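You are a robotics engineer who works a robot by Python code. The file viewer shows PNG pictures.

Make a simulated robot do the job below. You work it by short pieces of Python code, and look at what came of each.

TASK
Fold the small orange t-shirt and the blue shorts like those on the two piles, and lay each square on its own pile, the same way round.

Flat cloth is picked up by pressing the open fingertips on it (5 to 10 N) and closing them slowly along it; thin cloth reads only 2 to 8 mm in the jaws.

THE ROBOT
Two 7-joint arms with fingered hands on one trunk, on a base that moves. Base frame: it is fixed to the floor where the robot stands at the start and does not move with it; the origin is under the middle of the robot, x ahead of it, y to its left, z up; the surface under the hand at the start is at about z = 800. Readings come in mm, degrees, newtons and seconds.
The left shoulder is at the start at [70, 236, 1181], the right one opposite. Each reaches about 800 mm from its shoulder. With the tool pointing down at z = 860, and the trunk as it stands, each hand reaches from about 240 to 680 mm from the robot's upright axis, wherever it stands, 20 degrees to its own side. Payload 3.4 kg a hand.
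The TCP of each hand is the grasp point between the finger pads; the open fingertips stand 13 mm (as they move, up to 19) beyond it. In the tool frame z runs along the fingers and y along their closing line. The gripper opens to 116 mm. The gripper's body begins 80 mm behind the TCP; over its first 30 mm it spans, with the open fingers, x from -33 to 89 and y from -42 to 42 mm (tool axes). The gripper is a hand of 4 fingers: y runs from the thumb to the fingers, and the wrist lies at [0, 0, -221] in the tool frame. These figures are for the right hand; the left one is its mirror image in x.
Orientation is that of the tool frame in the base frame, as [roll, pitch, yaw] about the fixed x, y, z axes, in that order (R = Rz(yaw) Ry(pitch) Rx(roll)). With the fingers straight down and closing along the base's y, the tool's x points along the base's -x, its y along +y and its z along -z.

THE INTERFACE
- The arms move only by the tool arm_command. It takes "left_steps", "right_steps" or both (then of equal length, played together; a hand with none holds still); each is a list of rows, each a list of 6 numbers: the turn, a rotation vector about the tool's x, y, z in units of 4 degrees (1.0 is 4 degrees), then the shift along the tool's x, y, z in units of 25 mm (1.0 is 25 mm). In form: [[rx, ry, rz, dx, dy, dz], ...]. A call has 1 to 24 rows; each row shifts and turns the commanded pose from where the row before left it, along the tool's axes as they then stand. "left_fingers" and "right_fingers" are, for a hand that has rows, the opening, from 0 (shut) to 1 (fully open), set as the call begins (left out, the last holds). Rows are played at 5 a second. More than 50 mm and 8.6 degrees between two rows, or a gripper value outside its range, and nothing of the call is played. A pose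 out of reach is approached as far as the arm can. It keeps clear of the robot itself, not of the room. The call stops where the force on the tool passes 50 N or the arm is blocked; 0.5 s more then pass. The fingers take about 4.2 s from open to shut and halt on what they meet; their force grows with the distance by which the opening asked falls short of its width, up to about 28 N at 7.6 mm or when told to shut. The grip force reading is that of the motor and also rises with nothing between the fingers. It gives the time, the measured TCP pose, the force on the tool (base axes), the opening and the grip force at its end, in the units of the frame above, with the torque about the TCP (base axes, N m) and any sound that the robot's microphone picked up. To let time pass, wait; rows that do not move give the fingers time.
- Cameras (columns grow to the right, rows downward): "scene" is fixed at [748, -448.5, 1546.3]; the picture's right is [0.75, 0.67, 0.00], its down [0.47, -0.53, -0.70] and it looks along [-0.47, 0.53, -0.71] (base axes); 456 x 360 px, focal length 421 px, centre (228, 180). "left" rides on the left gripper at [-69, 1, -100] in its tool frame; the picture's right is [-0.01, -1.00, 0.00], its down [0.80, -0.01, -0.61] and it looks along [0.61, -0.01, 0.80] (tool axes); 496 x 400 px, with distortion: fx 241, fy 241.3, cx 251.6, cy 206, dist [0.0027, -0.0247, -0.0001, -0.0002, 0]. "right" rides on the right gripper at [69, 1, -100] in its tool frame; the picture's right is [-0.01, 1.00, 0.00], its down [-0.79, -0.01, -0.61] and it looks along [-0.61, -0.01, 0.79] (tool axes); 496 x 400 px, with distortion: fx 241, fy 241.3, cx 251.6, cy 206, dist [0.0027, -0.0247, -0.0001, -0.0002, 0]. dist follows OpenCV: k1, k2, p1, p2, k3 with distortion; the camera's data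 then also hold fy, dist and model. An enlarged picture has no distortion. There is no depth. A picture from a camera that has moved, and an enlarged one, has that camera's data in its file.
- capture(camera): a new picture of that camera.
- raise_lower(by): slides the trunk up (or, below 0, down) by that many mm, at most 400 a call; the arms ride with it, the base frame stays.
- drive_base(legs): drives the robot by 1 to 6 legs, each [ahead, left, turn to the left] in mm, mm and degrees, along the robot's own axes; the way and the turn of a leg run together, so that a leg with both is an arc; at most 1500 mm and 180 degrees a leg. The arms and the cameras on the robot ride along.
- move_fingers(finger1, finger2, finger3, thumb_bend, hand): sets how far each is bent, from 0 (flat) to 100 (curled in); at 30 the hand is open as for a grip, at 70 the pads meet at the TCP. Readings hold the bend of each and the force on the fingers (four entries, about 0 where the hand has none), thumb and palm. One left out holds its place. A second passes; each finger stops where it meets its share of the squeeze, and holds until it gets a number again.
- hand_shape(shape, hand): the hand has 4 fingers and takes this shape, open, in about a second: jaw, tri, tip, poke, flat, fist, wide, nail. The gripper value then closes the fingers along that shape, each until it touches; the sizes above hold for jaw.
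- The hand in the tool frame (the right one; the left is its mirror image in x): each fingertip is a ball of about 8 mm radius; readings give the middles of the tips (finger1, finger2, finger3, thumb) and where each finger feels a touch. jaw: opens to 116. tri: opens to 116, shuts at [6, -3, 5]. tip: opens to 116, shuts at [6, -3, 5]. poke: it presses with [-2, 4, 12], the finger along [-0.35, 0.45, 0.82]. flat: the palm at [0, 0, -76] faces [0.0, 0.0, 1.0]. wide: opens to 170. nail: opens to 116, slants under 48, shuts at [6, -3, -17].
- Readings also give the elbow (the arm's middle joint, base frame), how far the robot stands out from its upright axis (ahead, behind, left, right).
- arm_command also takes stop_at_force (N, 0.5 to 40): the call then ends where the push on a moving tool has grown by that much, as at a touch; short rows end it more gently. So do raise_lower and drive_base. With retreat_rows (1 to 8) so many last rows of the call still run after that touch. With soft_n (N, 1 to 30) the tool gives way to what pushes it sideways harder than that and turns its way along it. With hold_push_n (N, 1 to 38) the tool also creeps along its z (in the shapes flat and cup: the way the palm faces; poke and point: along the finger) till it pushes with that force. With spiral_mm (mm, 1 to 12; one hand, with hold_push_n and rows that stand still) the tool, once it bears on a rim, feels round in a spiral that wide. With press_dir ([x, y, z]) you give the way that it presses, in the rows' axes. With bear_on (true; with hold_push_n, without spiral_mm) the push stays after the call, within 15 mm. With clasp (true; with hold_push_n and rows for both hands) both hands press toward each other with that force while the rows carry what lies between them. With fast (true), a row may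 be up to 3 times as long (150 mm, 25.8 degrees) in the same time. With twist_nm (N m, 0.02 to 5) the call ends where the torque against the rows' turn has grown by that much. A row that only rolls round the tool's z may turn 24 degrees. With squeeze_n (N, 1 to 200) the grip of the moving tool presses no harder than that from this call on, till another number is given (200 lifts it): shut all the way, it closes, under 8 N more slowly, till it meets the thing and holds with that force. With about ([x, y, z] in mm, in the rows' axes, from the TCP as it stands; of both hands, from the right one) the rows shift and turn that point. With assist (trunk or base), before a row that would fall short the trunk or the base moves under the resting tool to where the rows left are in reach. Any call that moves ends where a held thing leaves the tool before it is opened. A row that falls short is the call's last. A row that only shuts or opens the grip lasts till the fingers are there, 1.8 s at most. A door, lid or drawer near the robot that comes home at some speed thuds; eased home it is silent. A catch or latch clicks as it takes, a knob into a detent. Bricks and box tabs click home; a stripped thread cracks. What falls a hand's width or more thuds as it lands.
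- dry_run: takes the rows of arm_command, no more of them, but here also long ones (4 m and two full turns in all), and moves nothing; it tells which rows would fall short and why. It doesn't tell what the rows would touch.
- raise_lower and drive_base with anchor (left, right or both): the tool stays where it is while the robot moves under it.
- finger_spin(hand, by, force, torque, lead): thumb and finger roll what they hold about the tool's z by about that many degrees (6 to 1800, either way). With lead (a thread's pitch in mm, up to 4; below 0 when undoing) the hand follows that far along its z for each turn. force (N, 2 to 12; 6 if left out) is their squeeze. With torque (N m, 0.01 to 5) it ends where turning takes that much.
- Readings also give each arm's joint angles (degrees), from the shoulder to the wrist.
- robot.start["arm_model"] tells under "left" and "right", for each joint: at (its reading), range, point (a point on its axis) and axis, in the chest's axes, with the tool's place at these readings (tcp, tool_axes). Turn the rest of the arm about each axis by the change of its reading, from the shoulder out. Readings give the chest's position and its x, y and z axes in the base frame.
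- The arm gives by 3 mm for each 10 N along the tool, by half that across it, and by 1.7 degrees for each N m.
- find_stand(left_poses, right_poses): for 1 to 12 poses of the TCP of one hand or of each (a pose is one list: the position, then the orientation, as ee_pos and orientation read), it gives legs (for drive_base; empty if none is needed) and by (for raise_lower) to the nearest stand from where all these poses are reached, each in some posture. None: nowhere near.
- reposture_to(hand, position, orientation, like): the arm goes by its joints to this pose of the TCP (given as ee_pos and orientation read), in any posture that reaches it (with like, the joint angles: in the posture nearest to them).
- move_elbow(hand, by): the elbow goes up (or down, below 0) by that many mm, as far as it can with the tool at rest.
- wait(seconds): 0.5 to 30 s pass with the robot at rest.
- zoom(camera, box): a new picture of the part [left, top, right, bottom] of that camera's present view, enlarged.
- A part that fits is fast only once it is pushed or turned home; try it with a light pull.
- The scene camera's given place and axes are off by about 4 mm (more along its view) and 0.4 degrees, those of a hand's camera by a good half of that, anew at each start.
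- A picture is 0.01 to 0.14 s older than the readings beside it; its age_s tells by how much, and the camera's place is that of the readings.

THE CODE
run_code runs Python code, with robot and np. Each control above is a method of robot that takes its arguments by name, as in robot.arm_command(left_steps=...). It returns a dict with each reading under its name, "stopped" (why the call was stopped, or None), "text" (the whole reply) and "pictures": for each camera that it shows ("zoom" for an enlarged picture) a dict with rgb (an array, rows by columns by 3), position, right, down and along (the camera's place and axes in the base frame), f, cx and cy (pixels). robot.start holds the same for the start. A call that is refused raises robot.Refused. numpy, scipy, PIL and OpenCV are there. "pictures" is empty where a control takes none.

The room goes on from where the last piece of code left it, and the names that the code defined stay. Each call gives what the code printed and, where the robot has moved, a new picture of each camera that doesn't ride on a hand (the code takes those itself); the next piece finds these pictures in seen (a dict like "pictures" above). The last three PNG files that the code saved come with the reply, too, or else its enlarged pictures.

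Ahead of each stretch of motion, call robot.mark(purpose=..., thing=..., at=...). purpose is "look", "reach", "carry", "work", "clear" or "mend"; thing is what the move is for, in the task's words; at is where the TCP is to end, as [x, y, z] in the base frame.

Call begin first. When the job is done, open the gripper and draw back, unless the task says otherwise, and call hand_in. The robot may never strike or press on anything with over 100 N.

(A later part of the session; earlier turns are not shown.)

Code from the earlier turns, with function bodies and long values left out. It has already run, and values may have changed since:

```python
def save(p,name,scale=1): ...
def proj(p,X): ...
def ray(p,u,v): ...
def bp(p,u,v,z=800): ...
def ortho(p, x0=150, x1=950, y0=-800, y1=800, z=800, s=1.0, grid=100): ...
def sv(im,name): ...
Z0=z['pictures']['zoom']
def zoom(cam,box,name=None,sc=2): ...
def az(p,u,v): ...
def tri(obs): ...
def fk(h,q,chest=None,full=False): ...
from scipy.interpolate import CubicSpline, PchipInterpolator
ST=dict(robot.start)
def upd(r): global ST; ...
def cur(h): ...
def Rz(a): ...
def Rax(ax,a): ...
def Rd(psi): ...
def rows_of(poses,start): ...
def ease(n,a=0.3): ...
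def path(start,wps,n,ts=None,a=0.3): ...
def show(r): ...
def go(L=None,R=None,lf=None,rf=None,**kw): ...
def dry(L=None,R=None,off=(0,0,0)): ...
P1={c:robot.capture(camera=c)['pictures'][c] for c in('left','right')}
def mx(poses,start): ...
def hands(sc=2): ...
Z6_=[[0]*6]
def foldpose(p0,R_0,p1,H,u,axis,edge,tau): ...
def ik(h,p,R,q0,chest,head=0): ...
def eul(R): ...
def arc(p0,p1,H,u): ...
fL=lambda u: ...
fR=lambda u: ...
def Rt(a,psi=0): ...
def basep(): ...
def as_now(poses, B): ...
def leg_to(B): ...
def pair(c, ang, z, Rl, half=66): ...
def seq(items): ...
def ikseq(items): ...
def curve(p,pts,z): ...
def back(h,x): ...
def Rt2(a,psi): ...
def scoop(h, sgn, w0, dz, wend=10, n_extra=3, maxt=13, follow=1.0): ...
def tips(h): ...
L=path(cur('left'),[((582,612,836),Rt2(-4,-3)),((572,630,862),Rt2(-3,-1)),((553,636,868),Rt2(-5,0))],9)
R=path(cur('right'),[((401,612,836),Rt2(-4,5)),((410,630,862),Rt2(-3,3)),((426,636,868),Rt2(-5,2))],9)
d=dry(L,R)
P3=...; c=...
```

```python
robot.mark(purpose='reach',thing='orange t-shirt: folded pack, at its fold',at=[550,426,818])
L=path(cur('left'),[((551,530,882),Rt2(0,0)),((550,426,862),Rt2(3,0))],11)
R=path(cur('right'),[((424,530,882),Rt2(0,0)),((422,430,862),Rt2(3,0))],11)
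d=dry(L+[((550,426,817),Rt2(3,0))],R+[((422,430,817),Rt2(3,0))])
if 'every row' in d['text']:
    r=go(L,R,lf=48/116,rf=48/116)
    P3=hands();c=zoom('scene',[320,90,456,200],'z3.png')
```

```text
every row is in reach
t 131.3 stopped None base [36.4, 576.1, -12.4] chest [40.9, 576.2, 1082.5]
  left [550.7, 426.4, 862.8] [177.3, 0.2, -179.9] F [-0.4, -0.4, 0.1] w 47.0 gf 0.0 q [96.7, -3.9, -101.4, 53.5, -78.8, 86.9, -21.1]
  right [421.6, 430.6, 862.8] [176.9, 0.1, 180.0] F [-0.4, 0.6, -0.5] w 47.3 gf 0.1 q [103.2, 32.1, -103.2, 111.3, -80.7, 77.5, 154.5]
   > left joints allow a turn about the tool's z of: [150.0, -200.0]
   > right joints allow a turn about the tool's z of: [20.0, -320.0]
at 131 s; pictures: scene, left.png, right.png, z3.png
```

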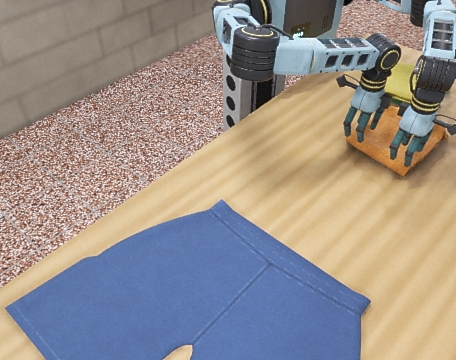

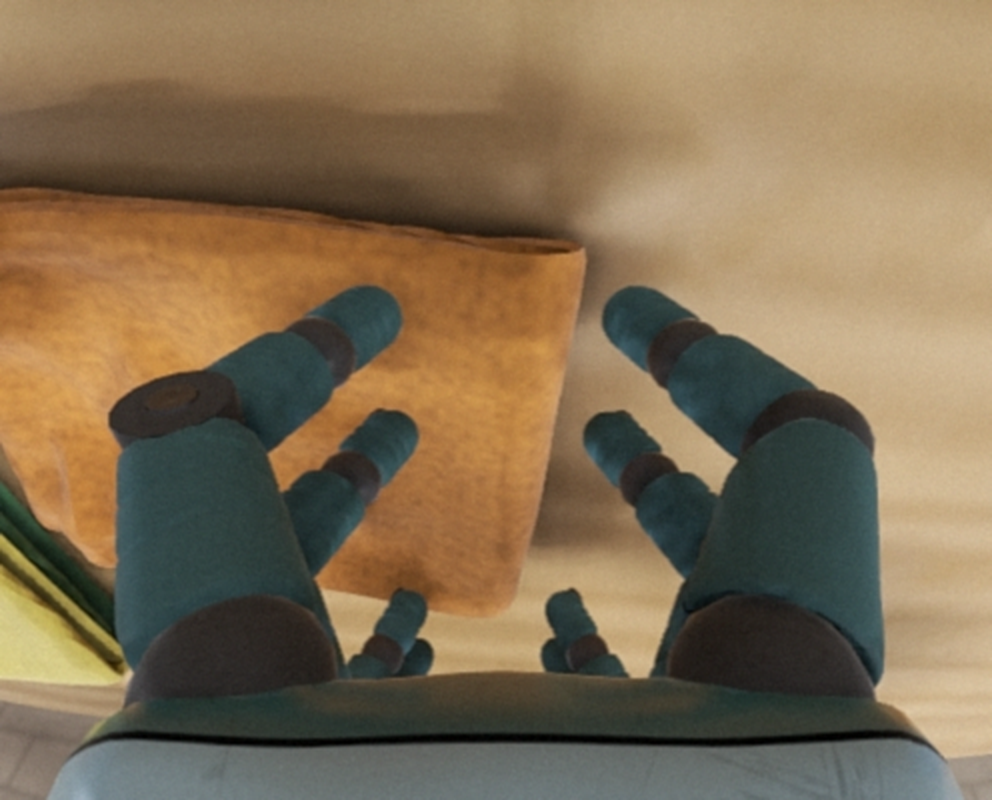

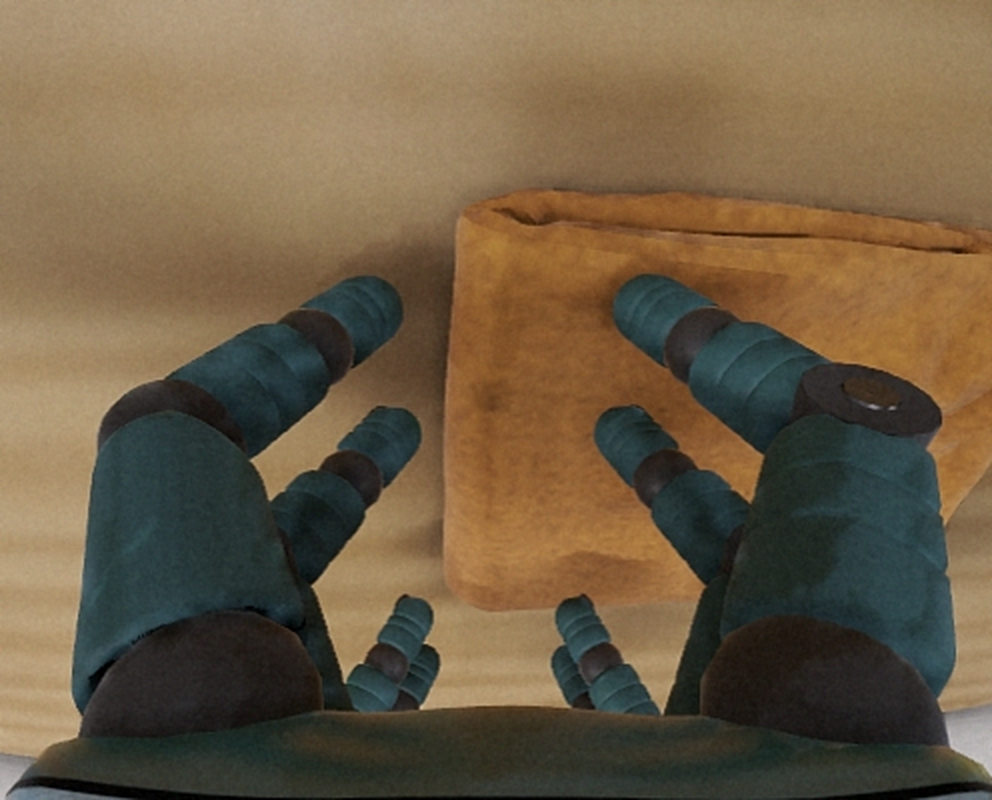

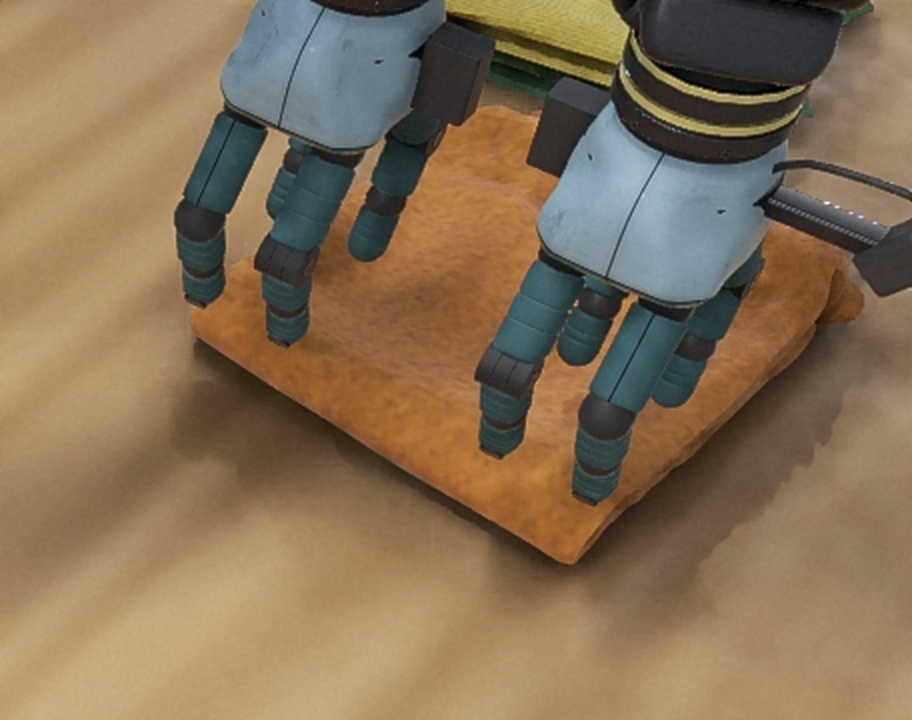

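```python
print('far corner',curve(P3['left'],[(584,250),(560,400),(530,550)],815))
print('near corner',curve(P3['right'],[(460,215),(448,400),(443,550)],815))
print(tri([(P3['left'],584/2,250/2),(c,570/2,562/2)]),tri([(P3['right'],462/2,212/2),(c,191/2,322/2)]))
print('sides far',curve(P3['left'],[(520,250),(420,232),(200,205),(20,190)],818));print('sides near',curve(P3['right'],[(530,193),(700,198),(900,222)],808),curve(P3['right'],[(540,225),(700,235),(900,250)],820))
sv(np.vstack([ortho(P3['left'],360,620,360,660,z=815,s=2,grid=20),ortho(P3['right'],360,620,360,660,z=815,s=2,grid=20)]),'z1.png')
```

```text
far corner [[570.6 514.  423. ]
 [404.4 407.1 414.4]]
near corner [[392.4 459.3 549.8]
 [420.6 411.7 402.1]]
(array([573.1, 403.3, 807.9]), [array([ 1.1, -7.7]), array([-4.6, -4.3])]) (array([395.4, 422.8, 812. ]), [array([3.1, 5.2]), array([-4.2,  0.1])])
sides far [[571.1 575.7 582.2 587.2]
 [423.9 453.9 519.  575.9]]
sides near [[388.5 391.  399.1]
 [441.8 494.9 565. ]] [[394.4 398.5 404.2]
 [443.7 492.  558.5]]
at 131 s; pictures: z1.png
```

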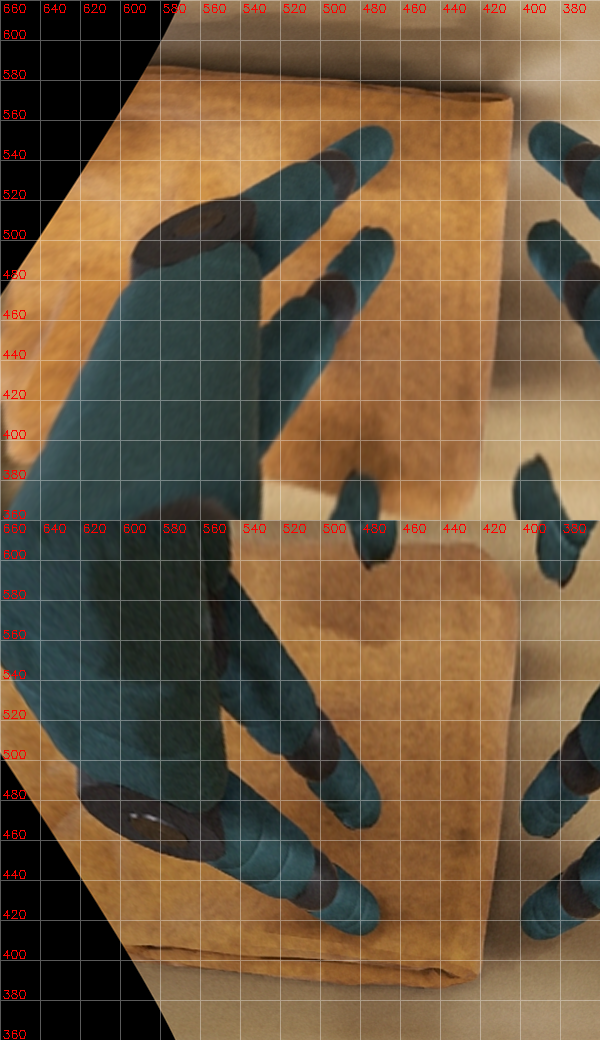

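```python
l,rr=pair((484,430),-5.5,820,Rt2(3.5,0),62)
l1,r1=pair((484,430),-5.5,842,Rt2(3.5,0),62)
L=path(cur('left'),[l1,l],6);R=path(cur('right'),[r1,rr],6)
d=dry(L,R)
if 'every row' in d['text']:
    r=go(L,R)
    r=show(robot.arm_command(left_steps=Z6_*4,right_steps=Z6_*4,hold_push_n=6))
    print(r['left_moment'],r['right_moment']);print(tips('left'));print(tips('right'))
    P3=hands()
```

```text
every row is in reach
t 132.9 stopped None base [36.4, 576.1, -12.4] chest [40.2, 576.0, 1082.7]
  left [545.4, 424.1, 821.4] [176.2, 0.0, 174.5] F [-0.4, -0.1, 2.7] w 47.1 gf 0.1 q [92.6, -5.6, -103.7, 52.4, -81.2, 83.9, -26.0]
  right [422.9, 436.0, 821.4] [176.4, 0.1, 174.4] F [0.1, 0.1, 3.4] w 47.5 gf 0.2 q [99.1, 30.5, -106.4, 110.4, -85.7, 72.8, 161.2]
   > left joints allow a turn about the tool's z of: [140.0, -200.0]
   > right joints allow a turn about the tool's z of: [10.0, -330.0]
t 134.2 stopped None base [36.4, 576.1, -12.4] chest [39.9, 576.0, 1082.6]
  left [545.3, 424.1, 820.3] [176.1, 0.1, 174.5] F [-0.6, -1.1, 4.7] w 47.0 gf 0.0 q [92.5, -5.7, -103.8, 52.1, -81.2, 83.9, -26.1]
  right [423.1, 435.7, 820.0] [176.2, 0.1, 174.4] F [-0.4, 0.0, 5.1] w 47.9 gf 0.0 q [98.9, 30.6, -106.5, 110.3, -85.9, 72.6, 161.1]
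   > left joints allow a turn about the tool's z of: [140.0, -200.0]
   > right joints allow a turn about the tool's z of: [10.0, -330.0]
[0.26, -0.14, 0.0] [0.07, -0.07, -0.01]
[[566.7 454.5 818.8]
 [529.5 458.2 817.8]
 [522.6 396.  812.9]
 [560.6 391.1 812.9]]
[[406.5 469.9 817.1]
 [446.  465.8 818. ]
 [438.6 402.3 813. ]
 [402.3 405.5 812.6]]
at 134 s; pictures: scene, left.png, right.png
```

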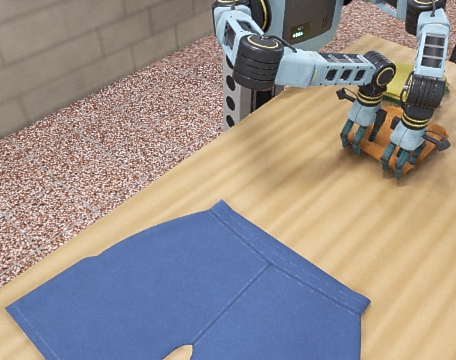

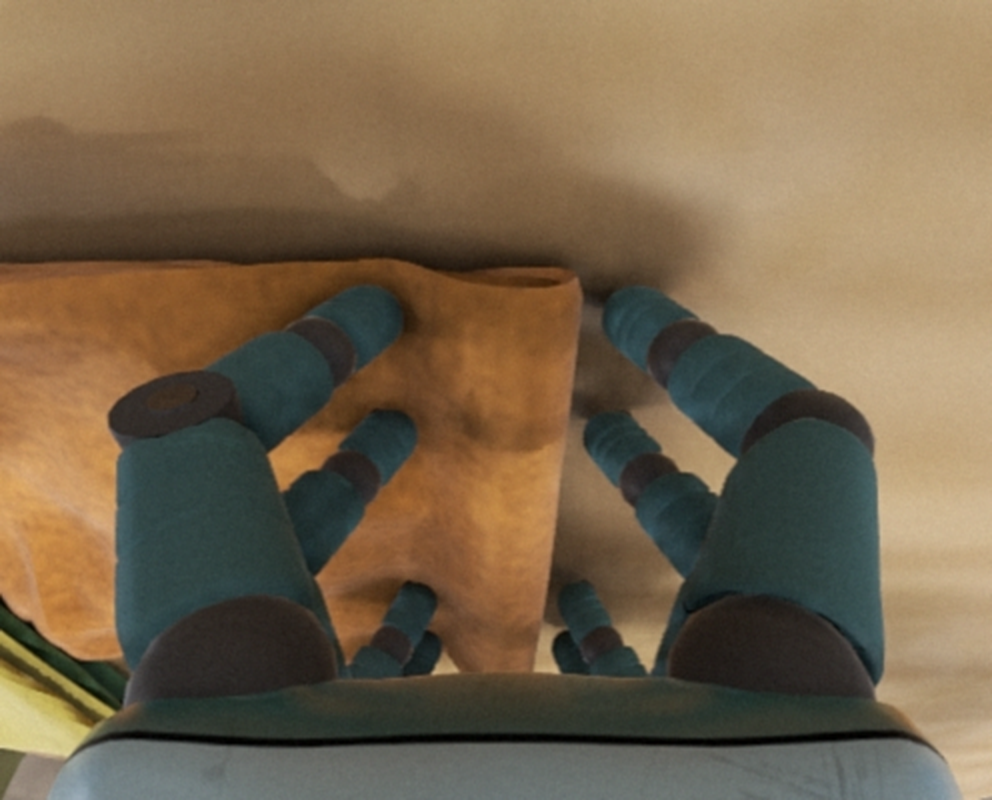

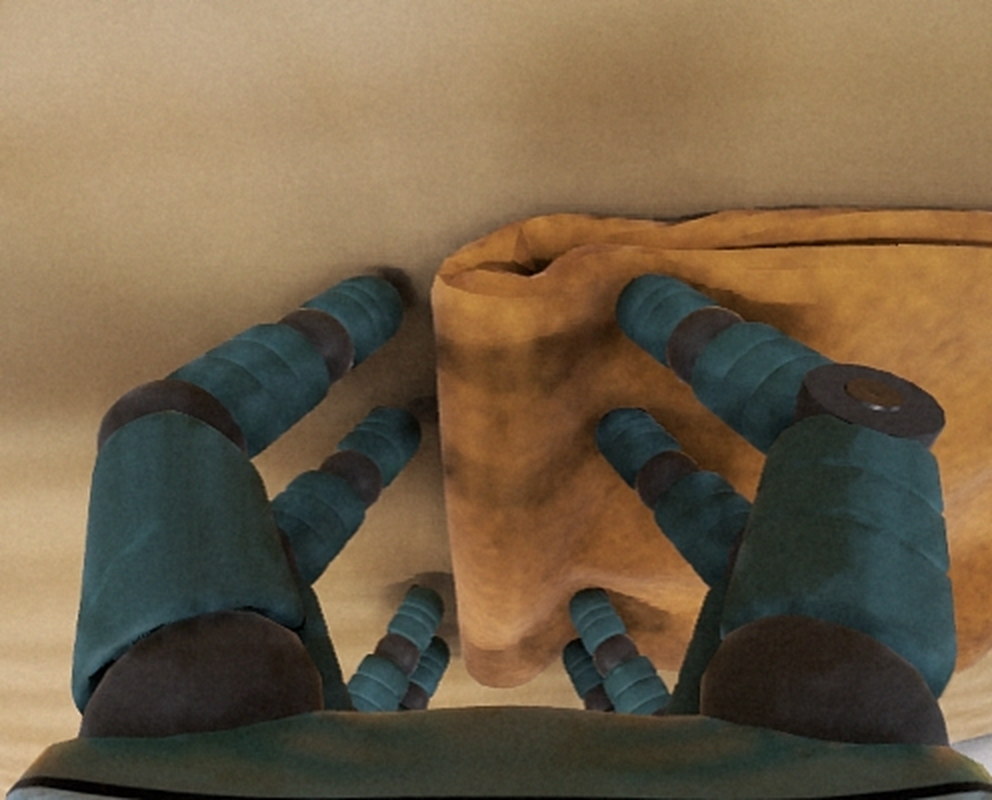

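```python
robot.mark(purpose='work',thing='orange t-shirt: pinch folded pack',at=[547,441,820])
L=scoop('left',-1,47,4.6,wend=12,maxt=9,n_extra=4);R=scoop('right',-1,47,4.6,wend=12,maxt=9,n_extra=4)
print(L[-1][0],L[-1][1].apply([0,100,0]),len(L))
r=go(L,R,lf=0,rf=0,hold_push_n=5)
print(r['left_bend'],r['right_bend']);print(tips('left'));print(tips('right'))
P3=hands();c=zoom('scene',[330,110,440,197],'z3.png')
```

```text
[547.  441.5 820.3] [ 9.4 98.3 15.6] 11
t 137.2 stopped None base [36.4, 576.2, -12.4] chest [39.7, 576.1, 1082.6]
  left [546.9, 441.6, 821.5] [171.2, -0.1, 174.5] F [-2.2, 0.5, 5.2] w 0.7 gf 27.7 q [93.1, -6.5, -105.4, 51.2, -81.6, 87.6, -26.4]
  right [424.8, 452.9, 820.4] [171.3, 0.2, 174.4] F [1.3, -1.2, 3.4] w 2.6 gf 27.8 q [97.1, 31.3, -105.0, 110.4, -85.5, 69.1, 160.4]
   > left joints allow a turn about the tool's z of: [140.0, -200.0]
   > right joints allow a turn about the tool's z of: [10.0, -330.0]
[65.0, 67.0, 70.0, 70.0] [66.0, 64.0, 72.0, 70.0]
[[566.7 455.2 819.1]
 [530.  456.9 820.1]
 [527.6 437.2 815.7]
 [565.8 436.  816.7]]
[[407.4 469.  817.4]
 [445.  468.1 820.3]
 [443.1 448.4 816. ]
 [406.6 450.  815.8]]
at 138 s; pictures: scene, left.png, right.png, z3.png
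```

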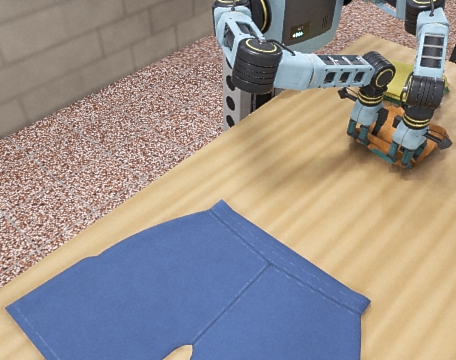

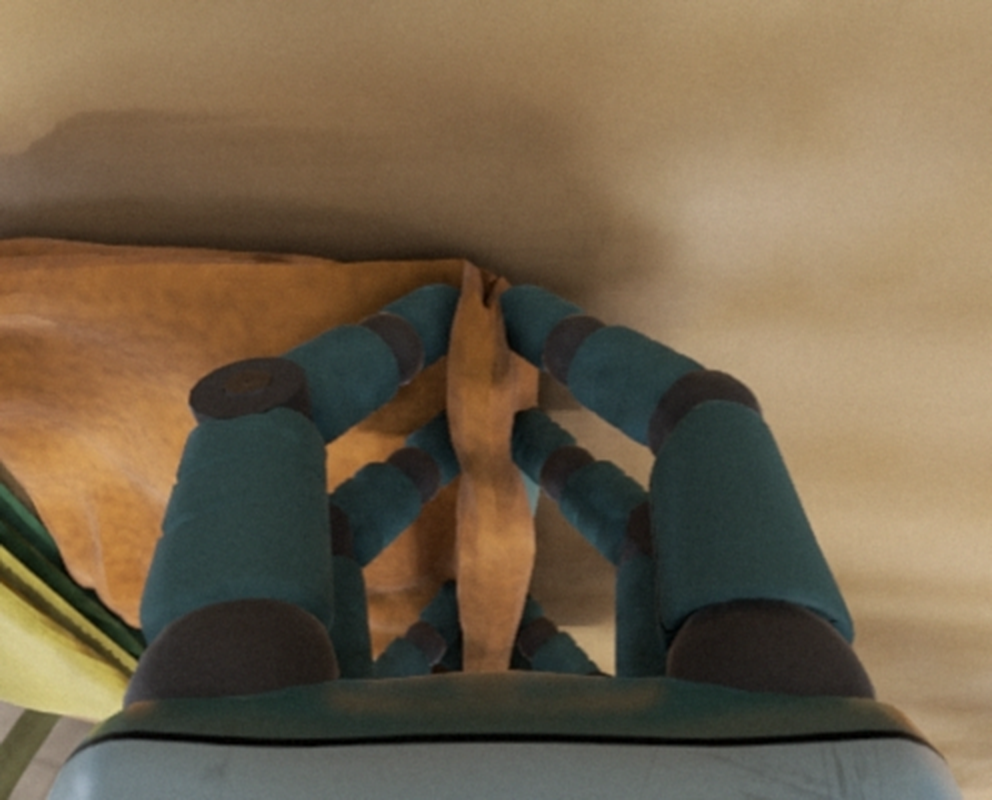

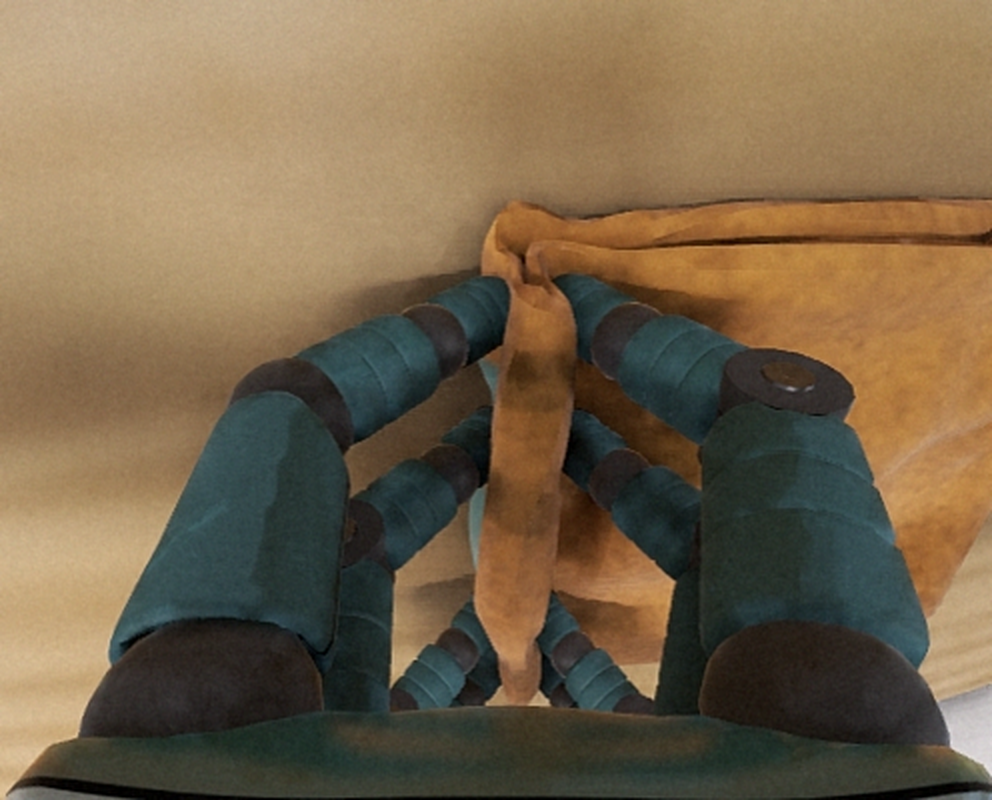

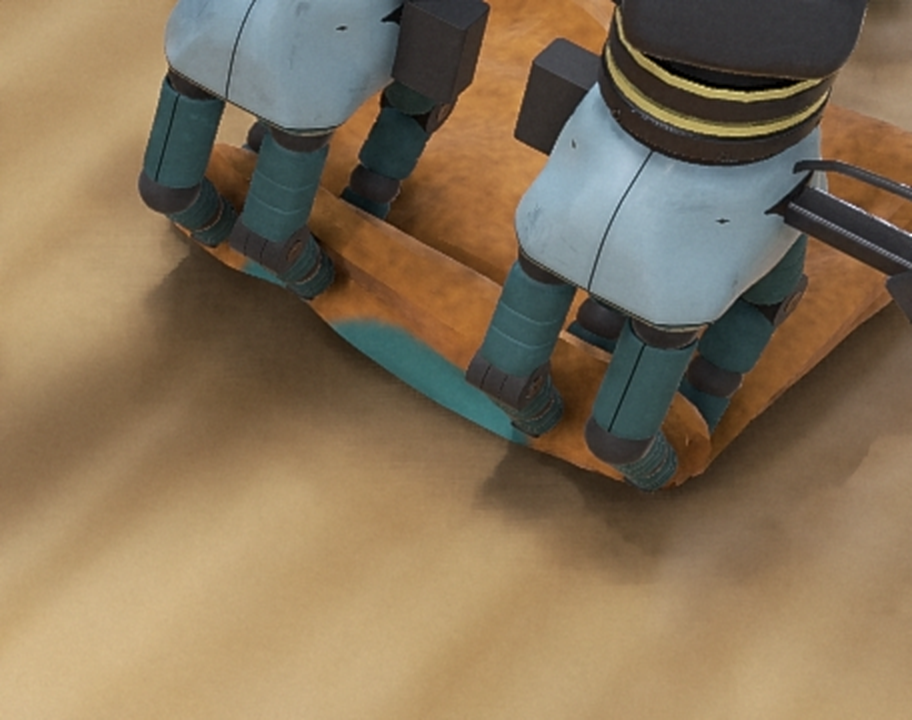

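```python
robot.mark(purpose='carry',thing='orange t-shirt to its pile',at=[290,830,865])
def pairpath(keys,n,half=62,a=0.3,ts=None):
    # keys: list of (cx,cy,z,ang,tilt); starts from the present pair pose
    pl,Ql=cur('left');pr,Qr=cur('right');c=(pl+pr)/2
    ang=np.degrees(np.arctan2(*(pl-pr)[[1,0]]));y=Ql.apply([0,1,0]);t=np.degrees(np.arcsin(y[2]))
    K=np.array([[*c,ang,t]]+list(keys),float)
    if ts is None:
        d=np.linalg.norm(np.diff(K,axis=0)*[1,1,1,2,2],axis=1);ts=np.r_[0,np.cumsum(d)]/d.sum()
    S=PchipInterpolator(ts,K)(np.clip(ease(n,a),0,1))
    P=[pair(s[:2],s[3],s[2],Rt2(s[4],0),half) for s in S]
    return [p[0] for p in P],[p[1] for p in P]
L,R=pairpath([(488,468,850,-5.5,7),(498,582,975,-4,0)],12)
d=dry(L,R)
if 'every row' in d['text']:
    r=go(L,R)
    P3=hands();c=zoom('scene',[320,40,456,170],'z3.png')
```

```text
every row is in reach
t 142.4 stopped None base [36.4, 576.1, -12.4] chest [41.1, 577.5, 1082.5]
  left [559.4, 577.3, 973.3] [179.7, 0.2, 176.0] F [-1.7, 0.0, 0.0] w 0.8 gf 28.4 q [108.7, 28.8, -95.6, 84.2, -74.5, 95.3, -26.2]
  right [436.0, 586.6, 972.6] [-180.0, -0.3, 176.1] F [0.8, 0.5, -0.5] w 2.5 gf 28.4 q [111.0, -0.7, -91.3, 83.3, -68.9, 91.0, 165.3]
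   > left joints allow a turn about the tool's z of: [140.0, -220.0]
   > right joints allow a turn about the tool's z of: [10.0, -340.0]
at 143 s; pictures: scene, left.png, right.png, z3.png
```

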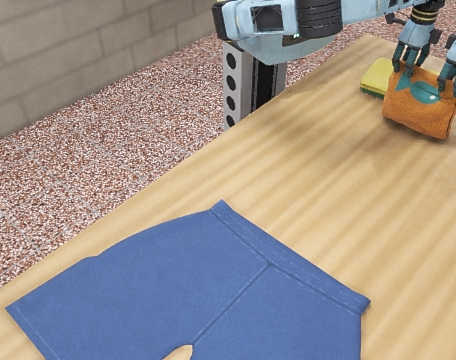

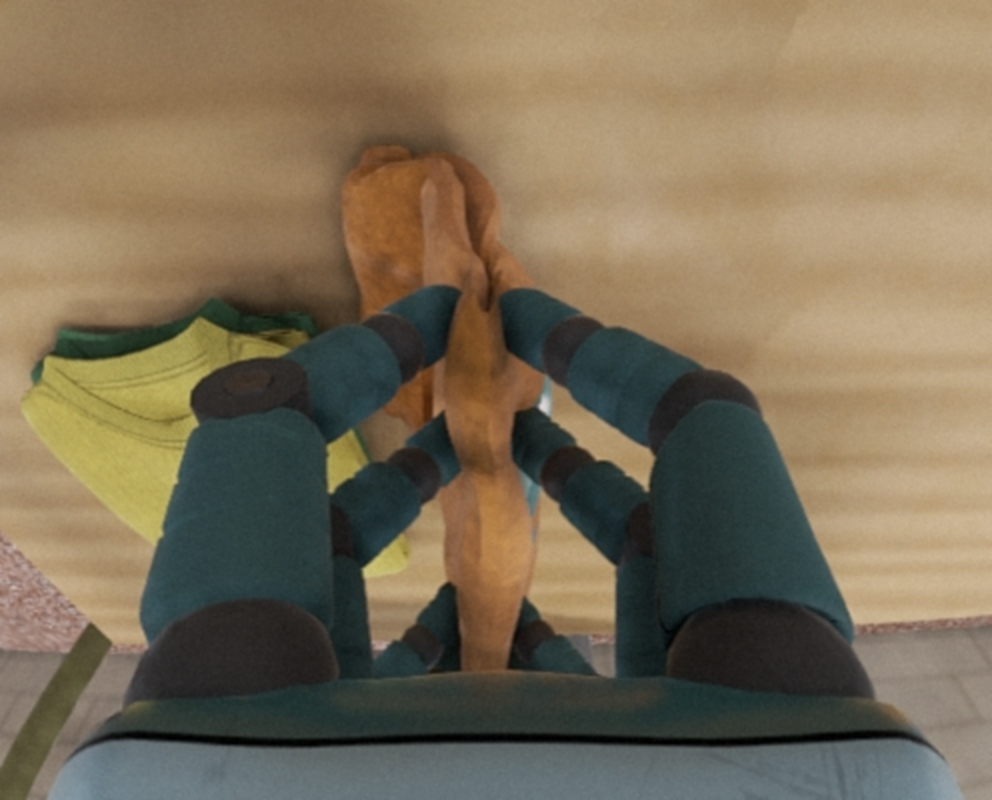

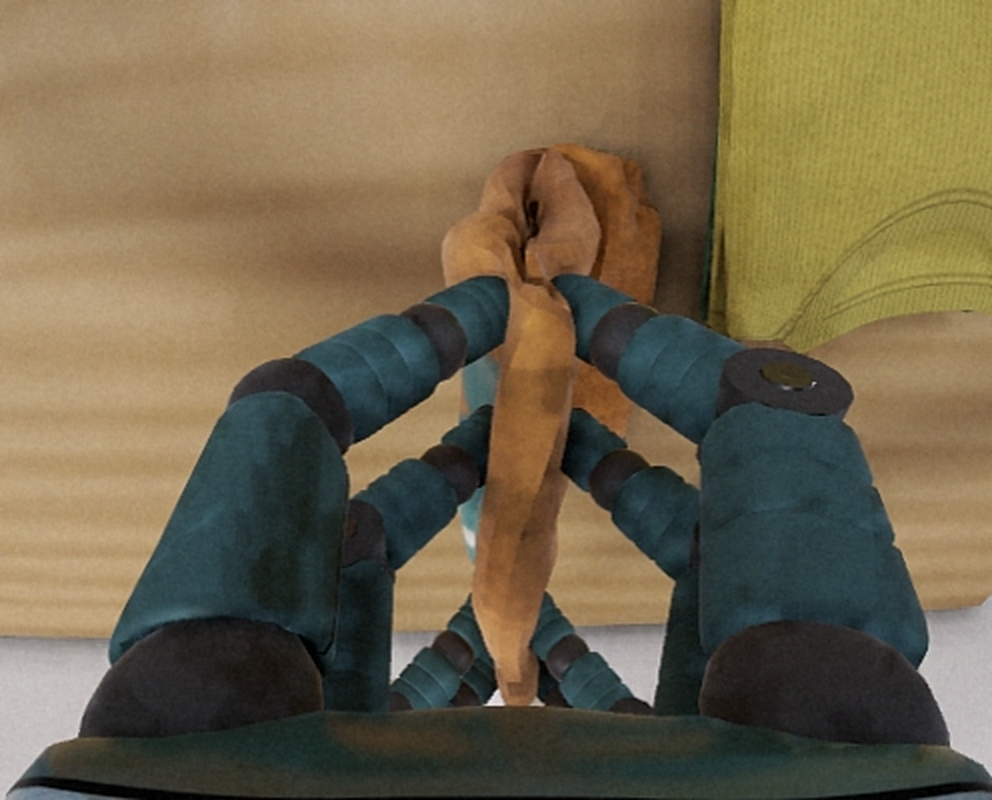

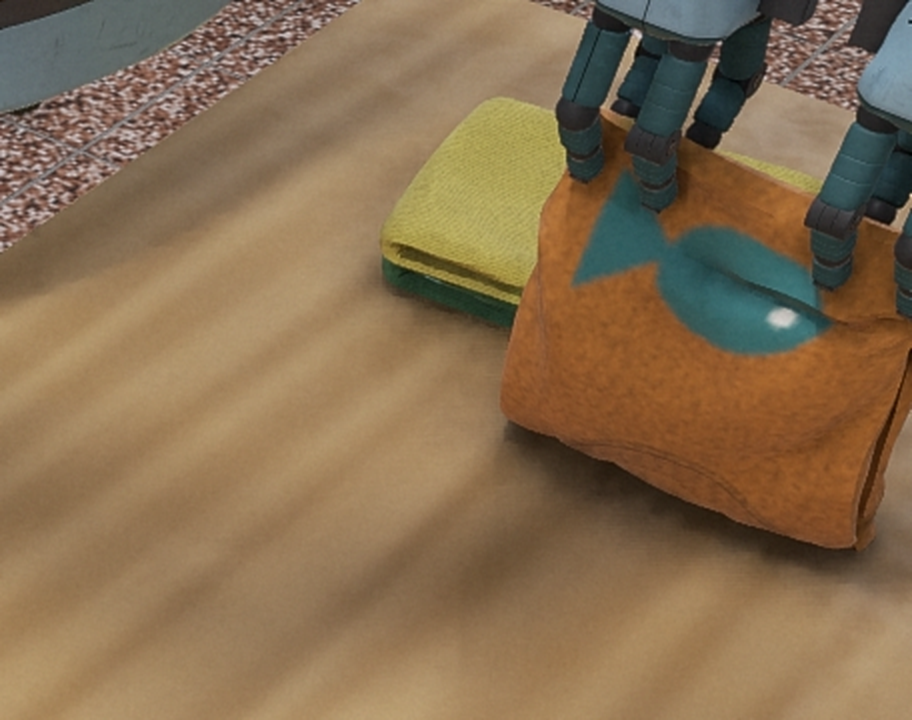

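```python
r=show(robot.raise_lower(by=120))
P3=hands();c=zoom('scene',[340,10,456,140],'z3.png')
```

```text
t 144.8 stopped None base [36.4, 576.1, -12.4] chest [41.8, 577.7, 1201.1]
  left [560.1, 577.5, 1092.0] [179.7, 0.1, 176.0] F [-1.9, 0.3, 0.3] w 0.8 gf 27.7 q [109.4, 28.7, -96.4, 84.1, -73.9, 94.8, -26.4]
  right [436.5, 586.9, 1092.6] [-180.0, -0.3, 176.1] F [0.2, 0.2, -0.6] w 2.5 gf 28.3 q [111.4, -0.7, -91.4, 83.1, -68.5, 91.0, 165.2]
at 146 s; pictures: scene, left.png, right.png, z3.png
```

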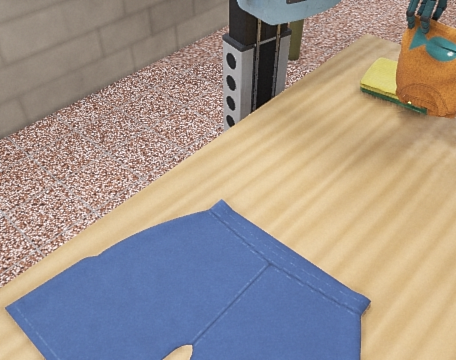

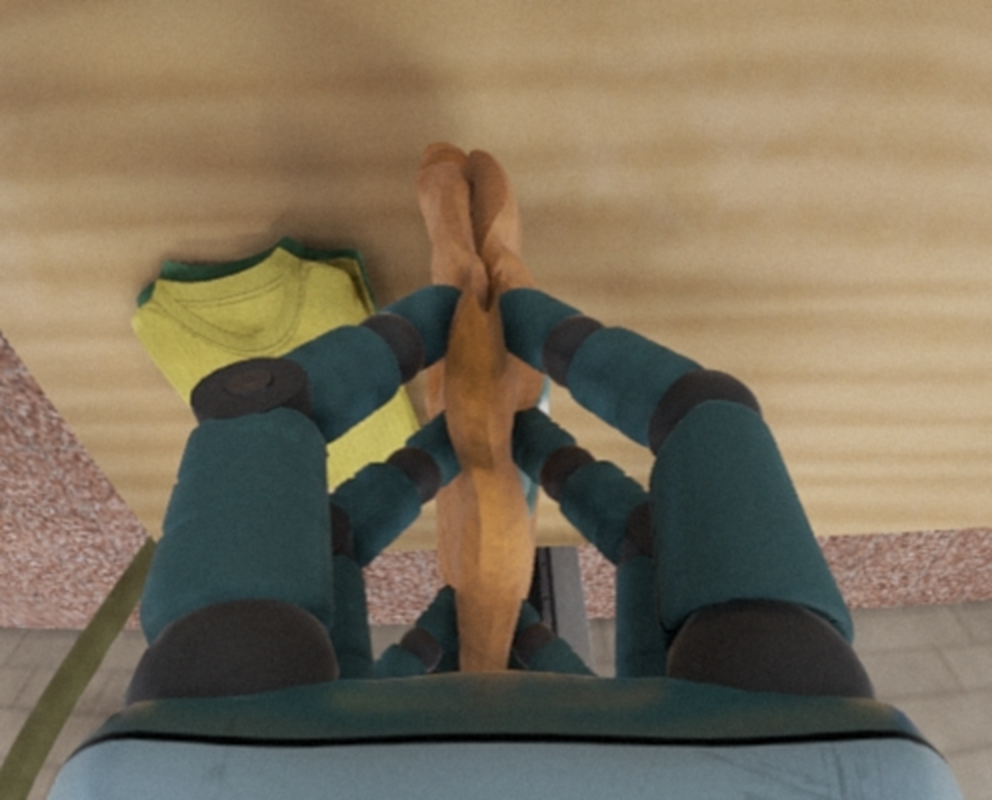

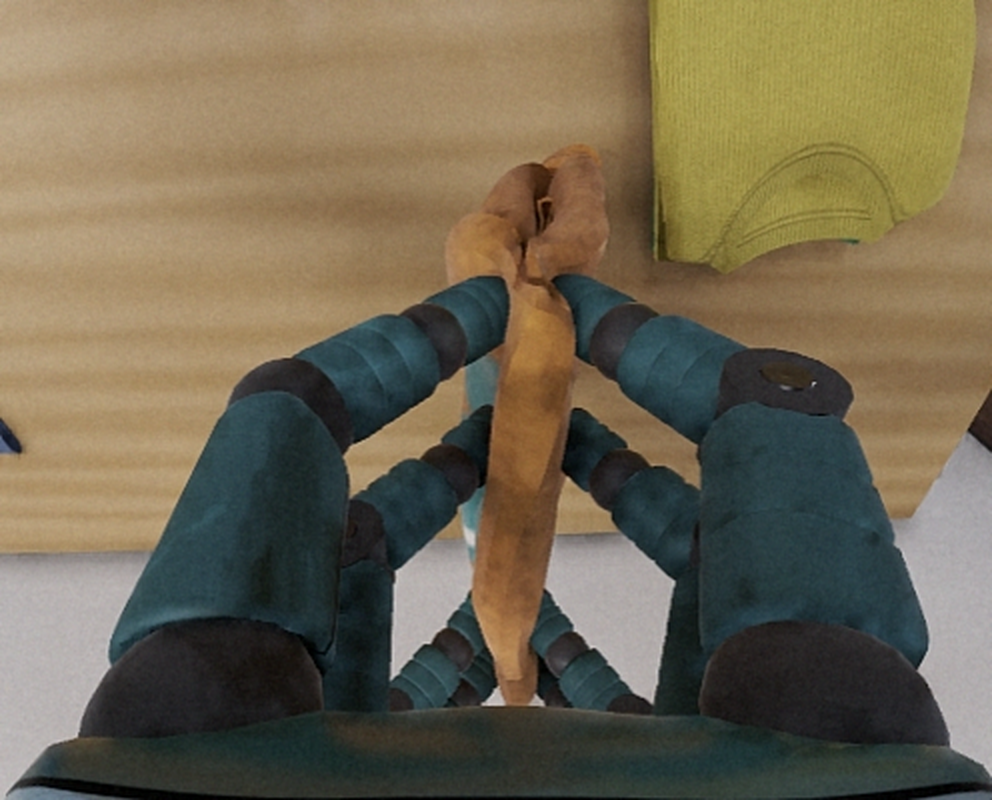

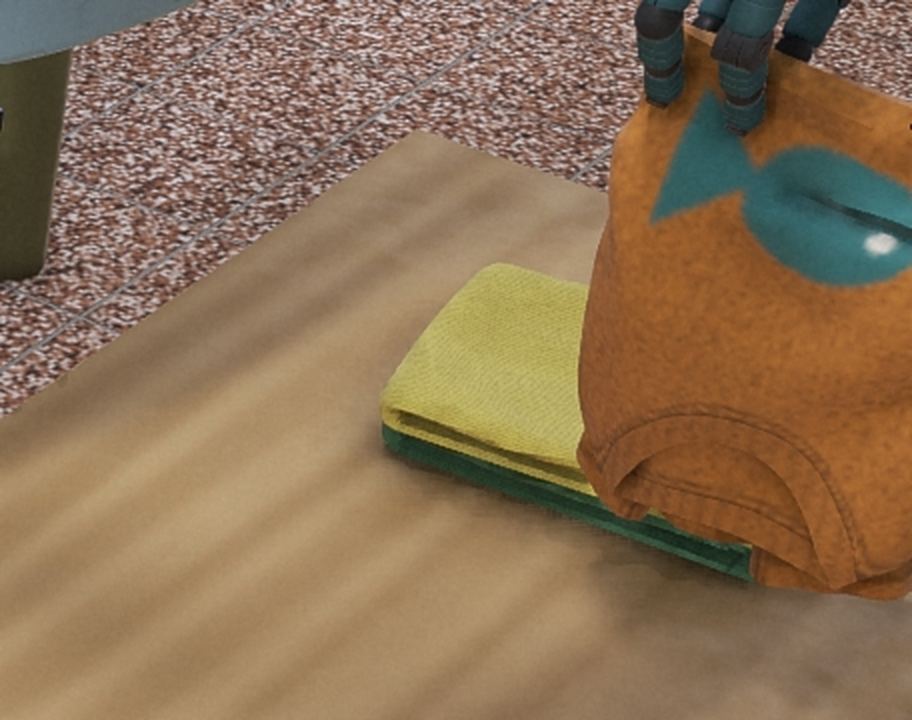

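```python
print(ST['time'], cur('left')[0], cur('right')[0], basep())
def bpy(p,u,v,y):
    d=ray(p,u,v);o=np.asarray(p['position']);return o+d*(y-o[1])/d[1]
for n,(u,v),y in[('collar tip far',(835,588),580),('collar tip near',(615,510),590),('sh near',(578,452),590),('hem far',(890,598),598),('hem mid',(755,580),598),('hem near',(640,520),605)]:
    print(n,bpy(c,u/2,v/2,y))
print('hem far tri',tri([(P3['left'],440/2,143/2),(c,895/2,598/2)]))
sv(np.hstack([ortho(P3['left'],230,570,640,930,z=832,s=2,grid=50),ortho(P3['right'],230,570,640,930,z=832,s=2,grid=50)]),'z1.png')
print('collar R',tri([(P3['left'],280/2,248/2),(P3['right'],724/2,272/2)]),'collar L',tri([(P3['left'],156/2,281/2),(P3['right'],880/2,241/2)]))
sv(ortho(Z0,230,570,640,930,z=832,s=2,grid=50),'z2.png')
```

```text
144.8 [ 560.1  577.5 1092. ] [ 436.5  586.9 1092.6] (36.4, 576.1, -12.4, 1201.1)
collar tip far [572.6 580.  889.9]
collar tip near [462.5 590.  877.5]
sh near [436.2 590.  899.6]
hem far [593.5 598.  884.4]
hem mid [534.7 598.  865.9]
hem near [471.7 605.  867.9]
hem far tri (array([590. , 614.2, 875.5]), [array([-0.5, -3.1]), array([-3.2, -1.6])])
collar R (array([519. , 751. , 830.6]), [array([-0.7,  0.1]), array([-0.7, -0.1])]) collar L (array([500.8, 859.1, 833.9]), [array([-2.4,  0.6]), array([-2.6, -0.4])])
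at 146 s; pictures: z1.png, z2.png
```

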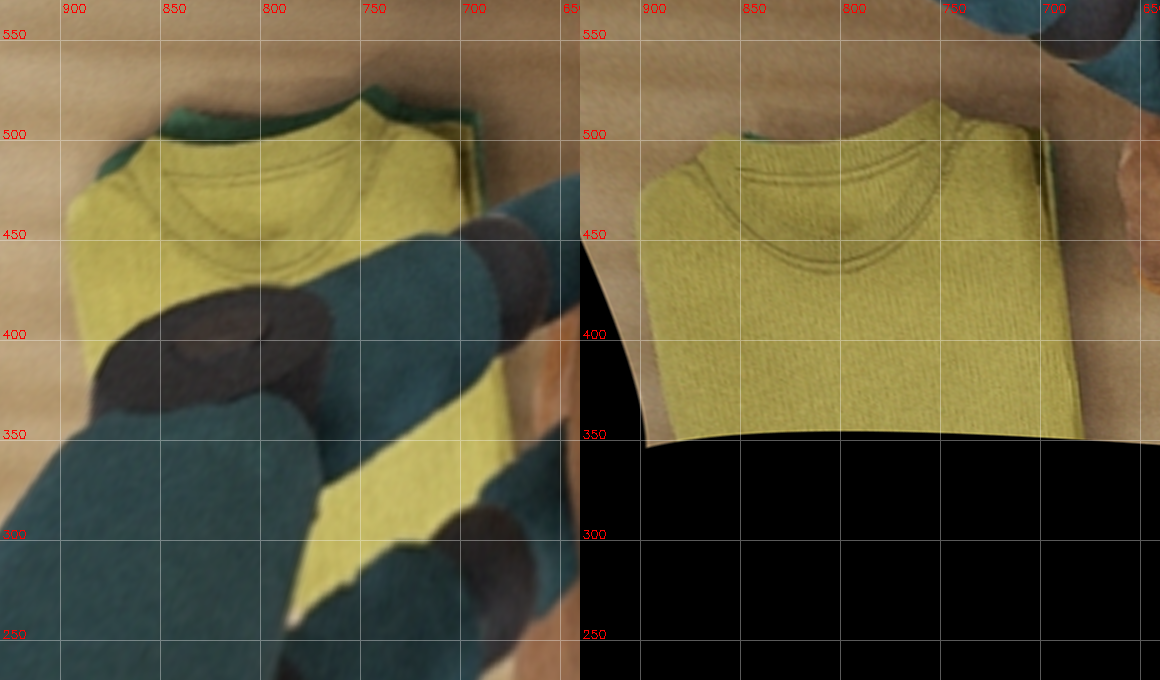

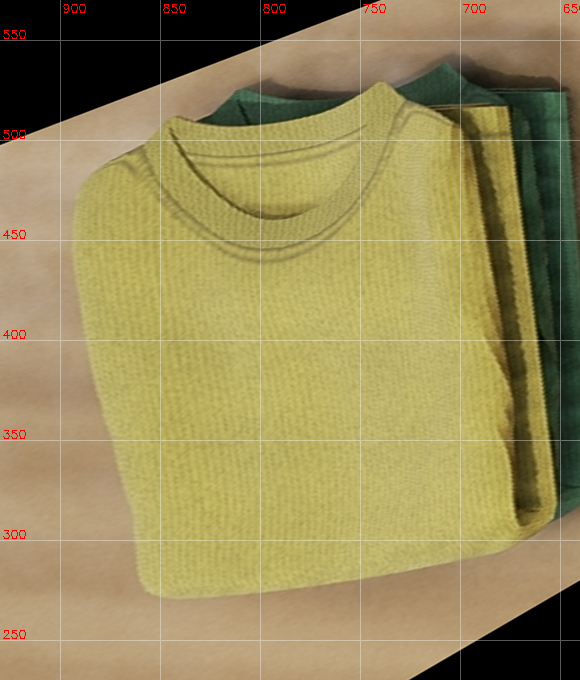

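```python
print('base rear-left corner',[bp(P1['left'],568/2,350/2,z) for z in(150,250,350)])
A0=np.array([268,767.]);ax=np.array([np.cos(np.radians(8.4)),np.sin(np.radians(8.4))]);ANG=98.4
def layk(s,z,t): p=A0+ax*s;return (p[0],p[1],z,ANG,t)
def lay_keys(tend):
    K=[]
    for th,rad in[(0,220),(15,215),(30,213),(45,212),(60,211),(72,210),(81.2,209.5)]:
        K.append(layk(236-rad*np.sin(np.radians(th)),840+rad*np.cos(np.radians(th)),-12+(tend+12)*th/81.2))
    return K
for B3 in[(0,590,4,1280),(-20,590,5,1260),(-30,600,5,1200),(-20,580,6,1300)]:
    print(B3)
    K=[(470,760,1095,50,-5),layk(245,1085,-12)]+lay_keys(-25)
    it=[(B3,pair(k[:2],k[3],k[2],Rt2(k[4],0),62)) for k in K]
    L,R=seq(it);dry(L,R)
ikseq(it[1::3]+it[-1:])
```

```text
base rear-left corner [array([-274.7,  478.7,  150. ]), array([-216.3,  494. ,  250. ]), array([-158. ,  509.2,  350. ])]
(0, 590, 4, 1280)
left hand would fall short: row 6, 7, 8, 9 (row 6: joint 4 at its end (1 is at the shoulder); short by 5.0 mm and 0.0 degrees; another posture of the arm reaches the last pose; with assist the robot looks for a place from which the rows are in reach)
(-20, 590, 5, 1260)
left hand would fall short: row 7, 8 (row 7: joint 4 at its end (1 is at the shoulder); short by 19.0 mm and 1.0 degrees; another posture of the arm reaches the last pose; with assist the robot looks for a place from which the rows are in reach)
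(-30, 600, 5, 1200)
left hand would fall short: row 7, 8, 9 (row 7: joint 4 at its end (1 is at the shoulder); short by 32.0 mm and 1.0 degrees; the last pose is in reach with the trunk moved by 50.0 mm; with assist the robot looks for a place from which the rows are in reach)
(-20, 580, 6, 1300)
every row is in reach
   left [ 100.6   48.2 -103.8   94.4  -92.3   75.6   49. ] 0.0 0.0
   left [  95.8   64.8 -109.3  127.3 -112.6   70.9   69.6] 0.0 0.0
   left [  73.8   67.2 -121.5  136.8 -157.    64.9   94.2] 0.0 0.0
   left [  89.4   52.9 -145.5  132.4 -163.    59.7  114. ] 1.3 0.9
   right [  96.9  -15.2 -103.9   44.3  -84.1   77.5   57.1] 0.0 0.0
   right [  98.6   -4.3 -109.4   87.1  -97.6   70.4   91.7] 0.0 0.0
   right [  86.2  -11.9 -122.6   97.  -122.1   69.2  120.5] 0.0 0.0
   right [  81.8  -14.5 -126.9   93.6 -126.9   68.2  123.9] 0.0 0.0
at 147 s; pictures: scene
```

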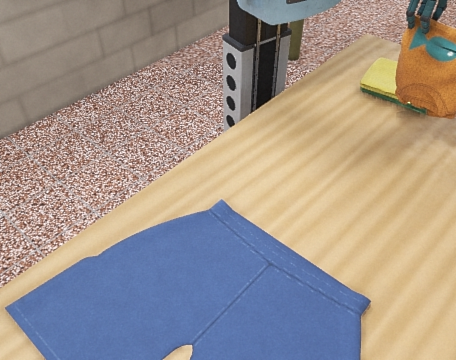

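```python
def arc_leg(B):
    # leg whose way and turn run together; undo the arc's half turn
    a,l,t=leg_to(B);v=Rz(-t/2).apply([a,l,0]);k=1 if abs(t)<1 else np.radians(t/2)/np.sin(np.radians(t/2))
    return [float(v[0]*k),float(v[1]*k),t]
robot.mark(purpose='carry',thing='orange t-shirt to its pile',at=[288,832,872])
r=show(robot.drive_base(legs=[arc_leg((-35,585,7))]))
x,y,h,z=basep()
for dz in(0,50,100):
  for te in(-22,-15):
    print(dz,te)
    K=[(450,790,1095,55,-5),layk(245,1085,-12)]+lay_keys(te)
    it=[((x,y,h,z+dz),pair(k[:2],k[3],k[2],Rt2(k[4],0),62)) for k in K]
    L,R=seq(it);dry(L,R)
```

```text
t 148.8 stopped None base [-36.4, 584.2, 7.2] chest [-27.0, 586.2, 1201.1]
  left [461.9, 759.7, 1091.7] [-179.8, -0.1, -164.5] F [-2.1, -0.3, 0.1] w 0.8 gf 28.2 q [109.2, 28.9, -96.2, 83.9, -73.7, 94.6, -26.8]
  right [342.2, 727.3, 1092.4] [180.0, -0.4, -164.4] F [0.9, 0.0, -0.2] w 2.4 gf 27.9 q [111.4, -0.7, -91.4, 83.0, -68.5, 91.0, 165.1]
0 -22
left hand would fall short: row 8, 9 (row 8: joint 4 at its end (1 is at the shoulder); short by 44.0 mm and 2.0 degrees; the last pose is in reach with the trunk moved by 50.0 mm; with assist the robot looks for a place from which the rows are in reach)
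0 -15
every row is in reach
50 -22
every row is in reach
50 -15
every row is in reach
100 -22
every row is in reach
100 -15
every row is in reach
at 149 s; pictures: scene
```

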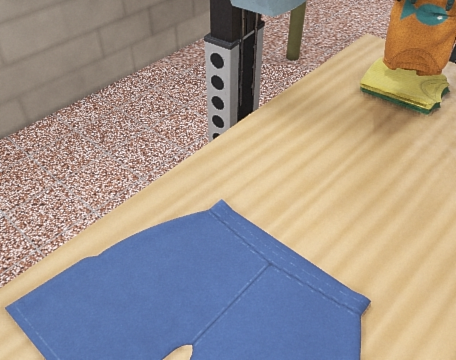

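```python
L,R=pairpath([(455,782,1094,58,-5),layk(245,1082,-10)],18,a=0.3)
print(mx(L,cur('left')))
d=dry(L,R)
if 'every row' in d['text']:
    r=go(L,R)
    P3=hands();c=zoom('scene',[346,20,456,125],'z3.png')
```

```text
(np.float64(6.0), np.float64(11.7))
every row is in reach
t 157.1 stopped None base [-36.5, 584.3, 7.2] chest [-28.8, 588.2, 1201.2]
  left [498.6, 865.7, 1082.6] [-170.0, -0.1, -81.5] F [-0.3, -0.7, -0.2] w 0.6 gf 27.7 q [111.9, 41.5, -102.9, 86.1, -81.0, 85.8, 44.6]
  right [517.2, 743.0, 1083.0] [-169.8, -0.1, -81.6] F [0.4, 1.6, -0.2] w 2.5 gf 27.6 q [104.4, -14.5, -94.1, 38.6, -83.5, 89.7, 51.8]
   > left joints allow a turn about the tool's z of: [210.0, -130.0]
   > right joints allow a turn about the tool's z of: [120.0, -220.0]
at 158 s; pictures: scene, left.png, right.png, z3.png
```

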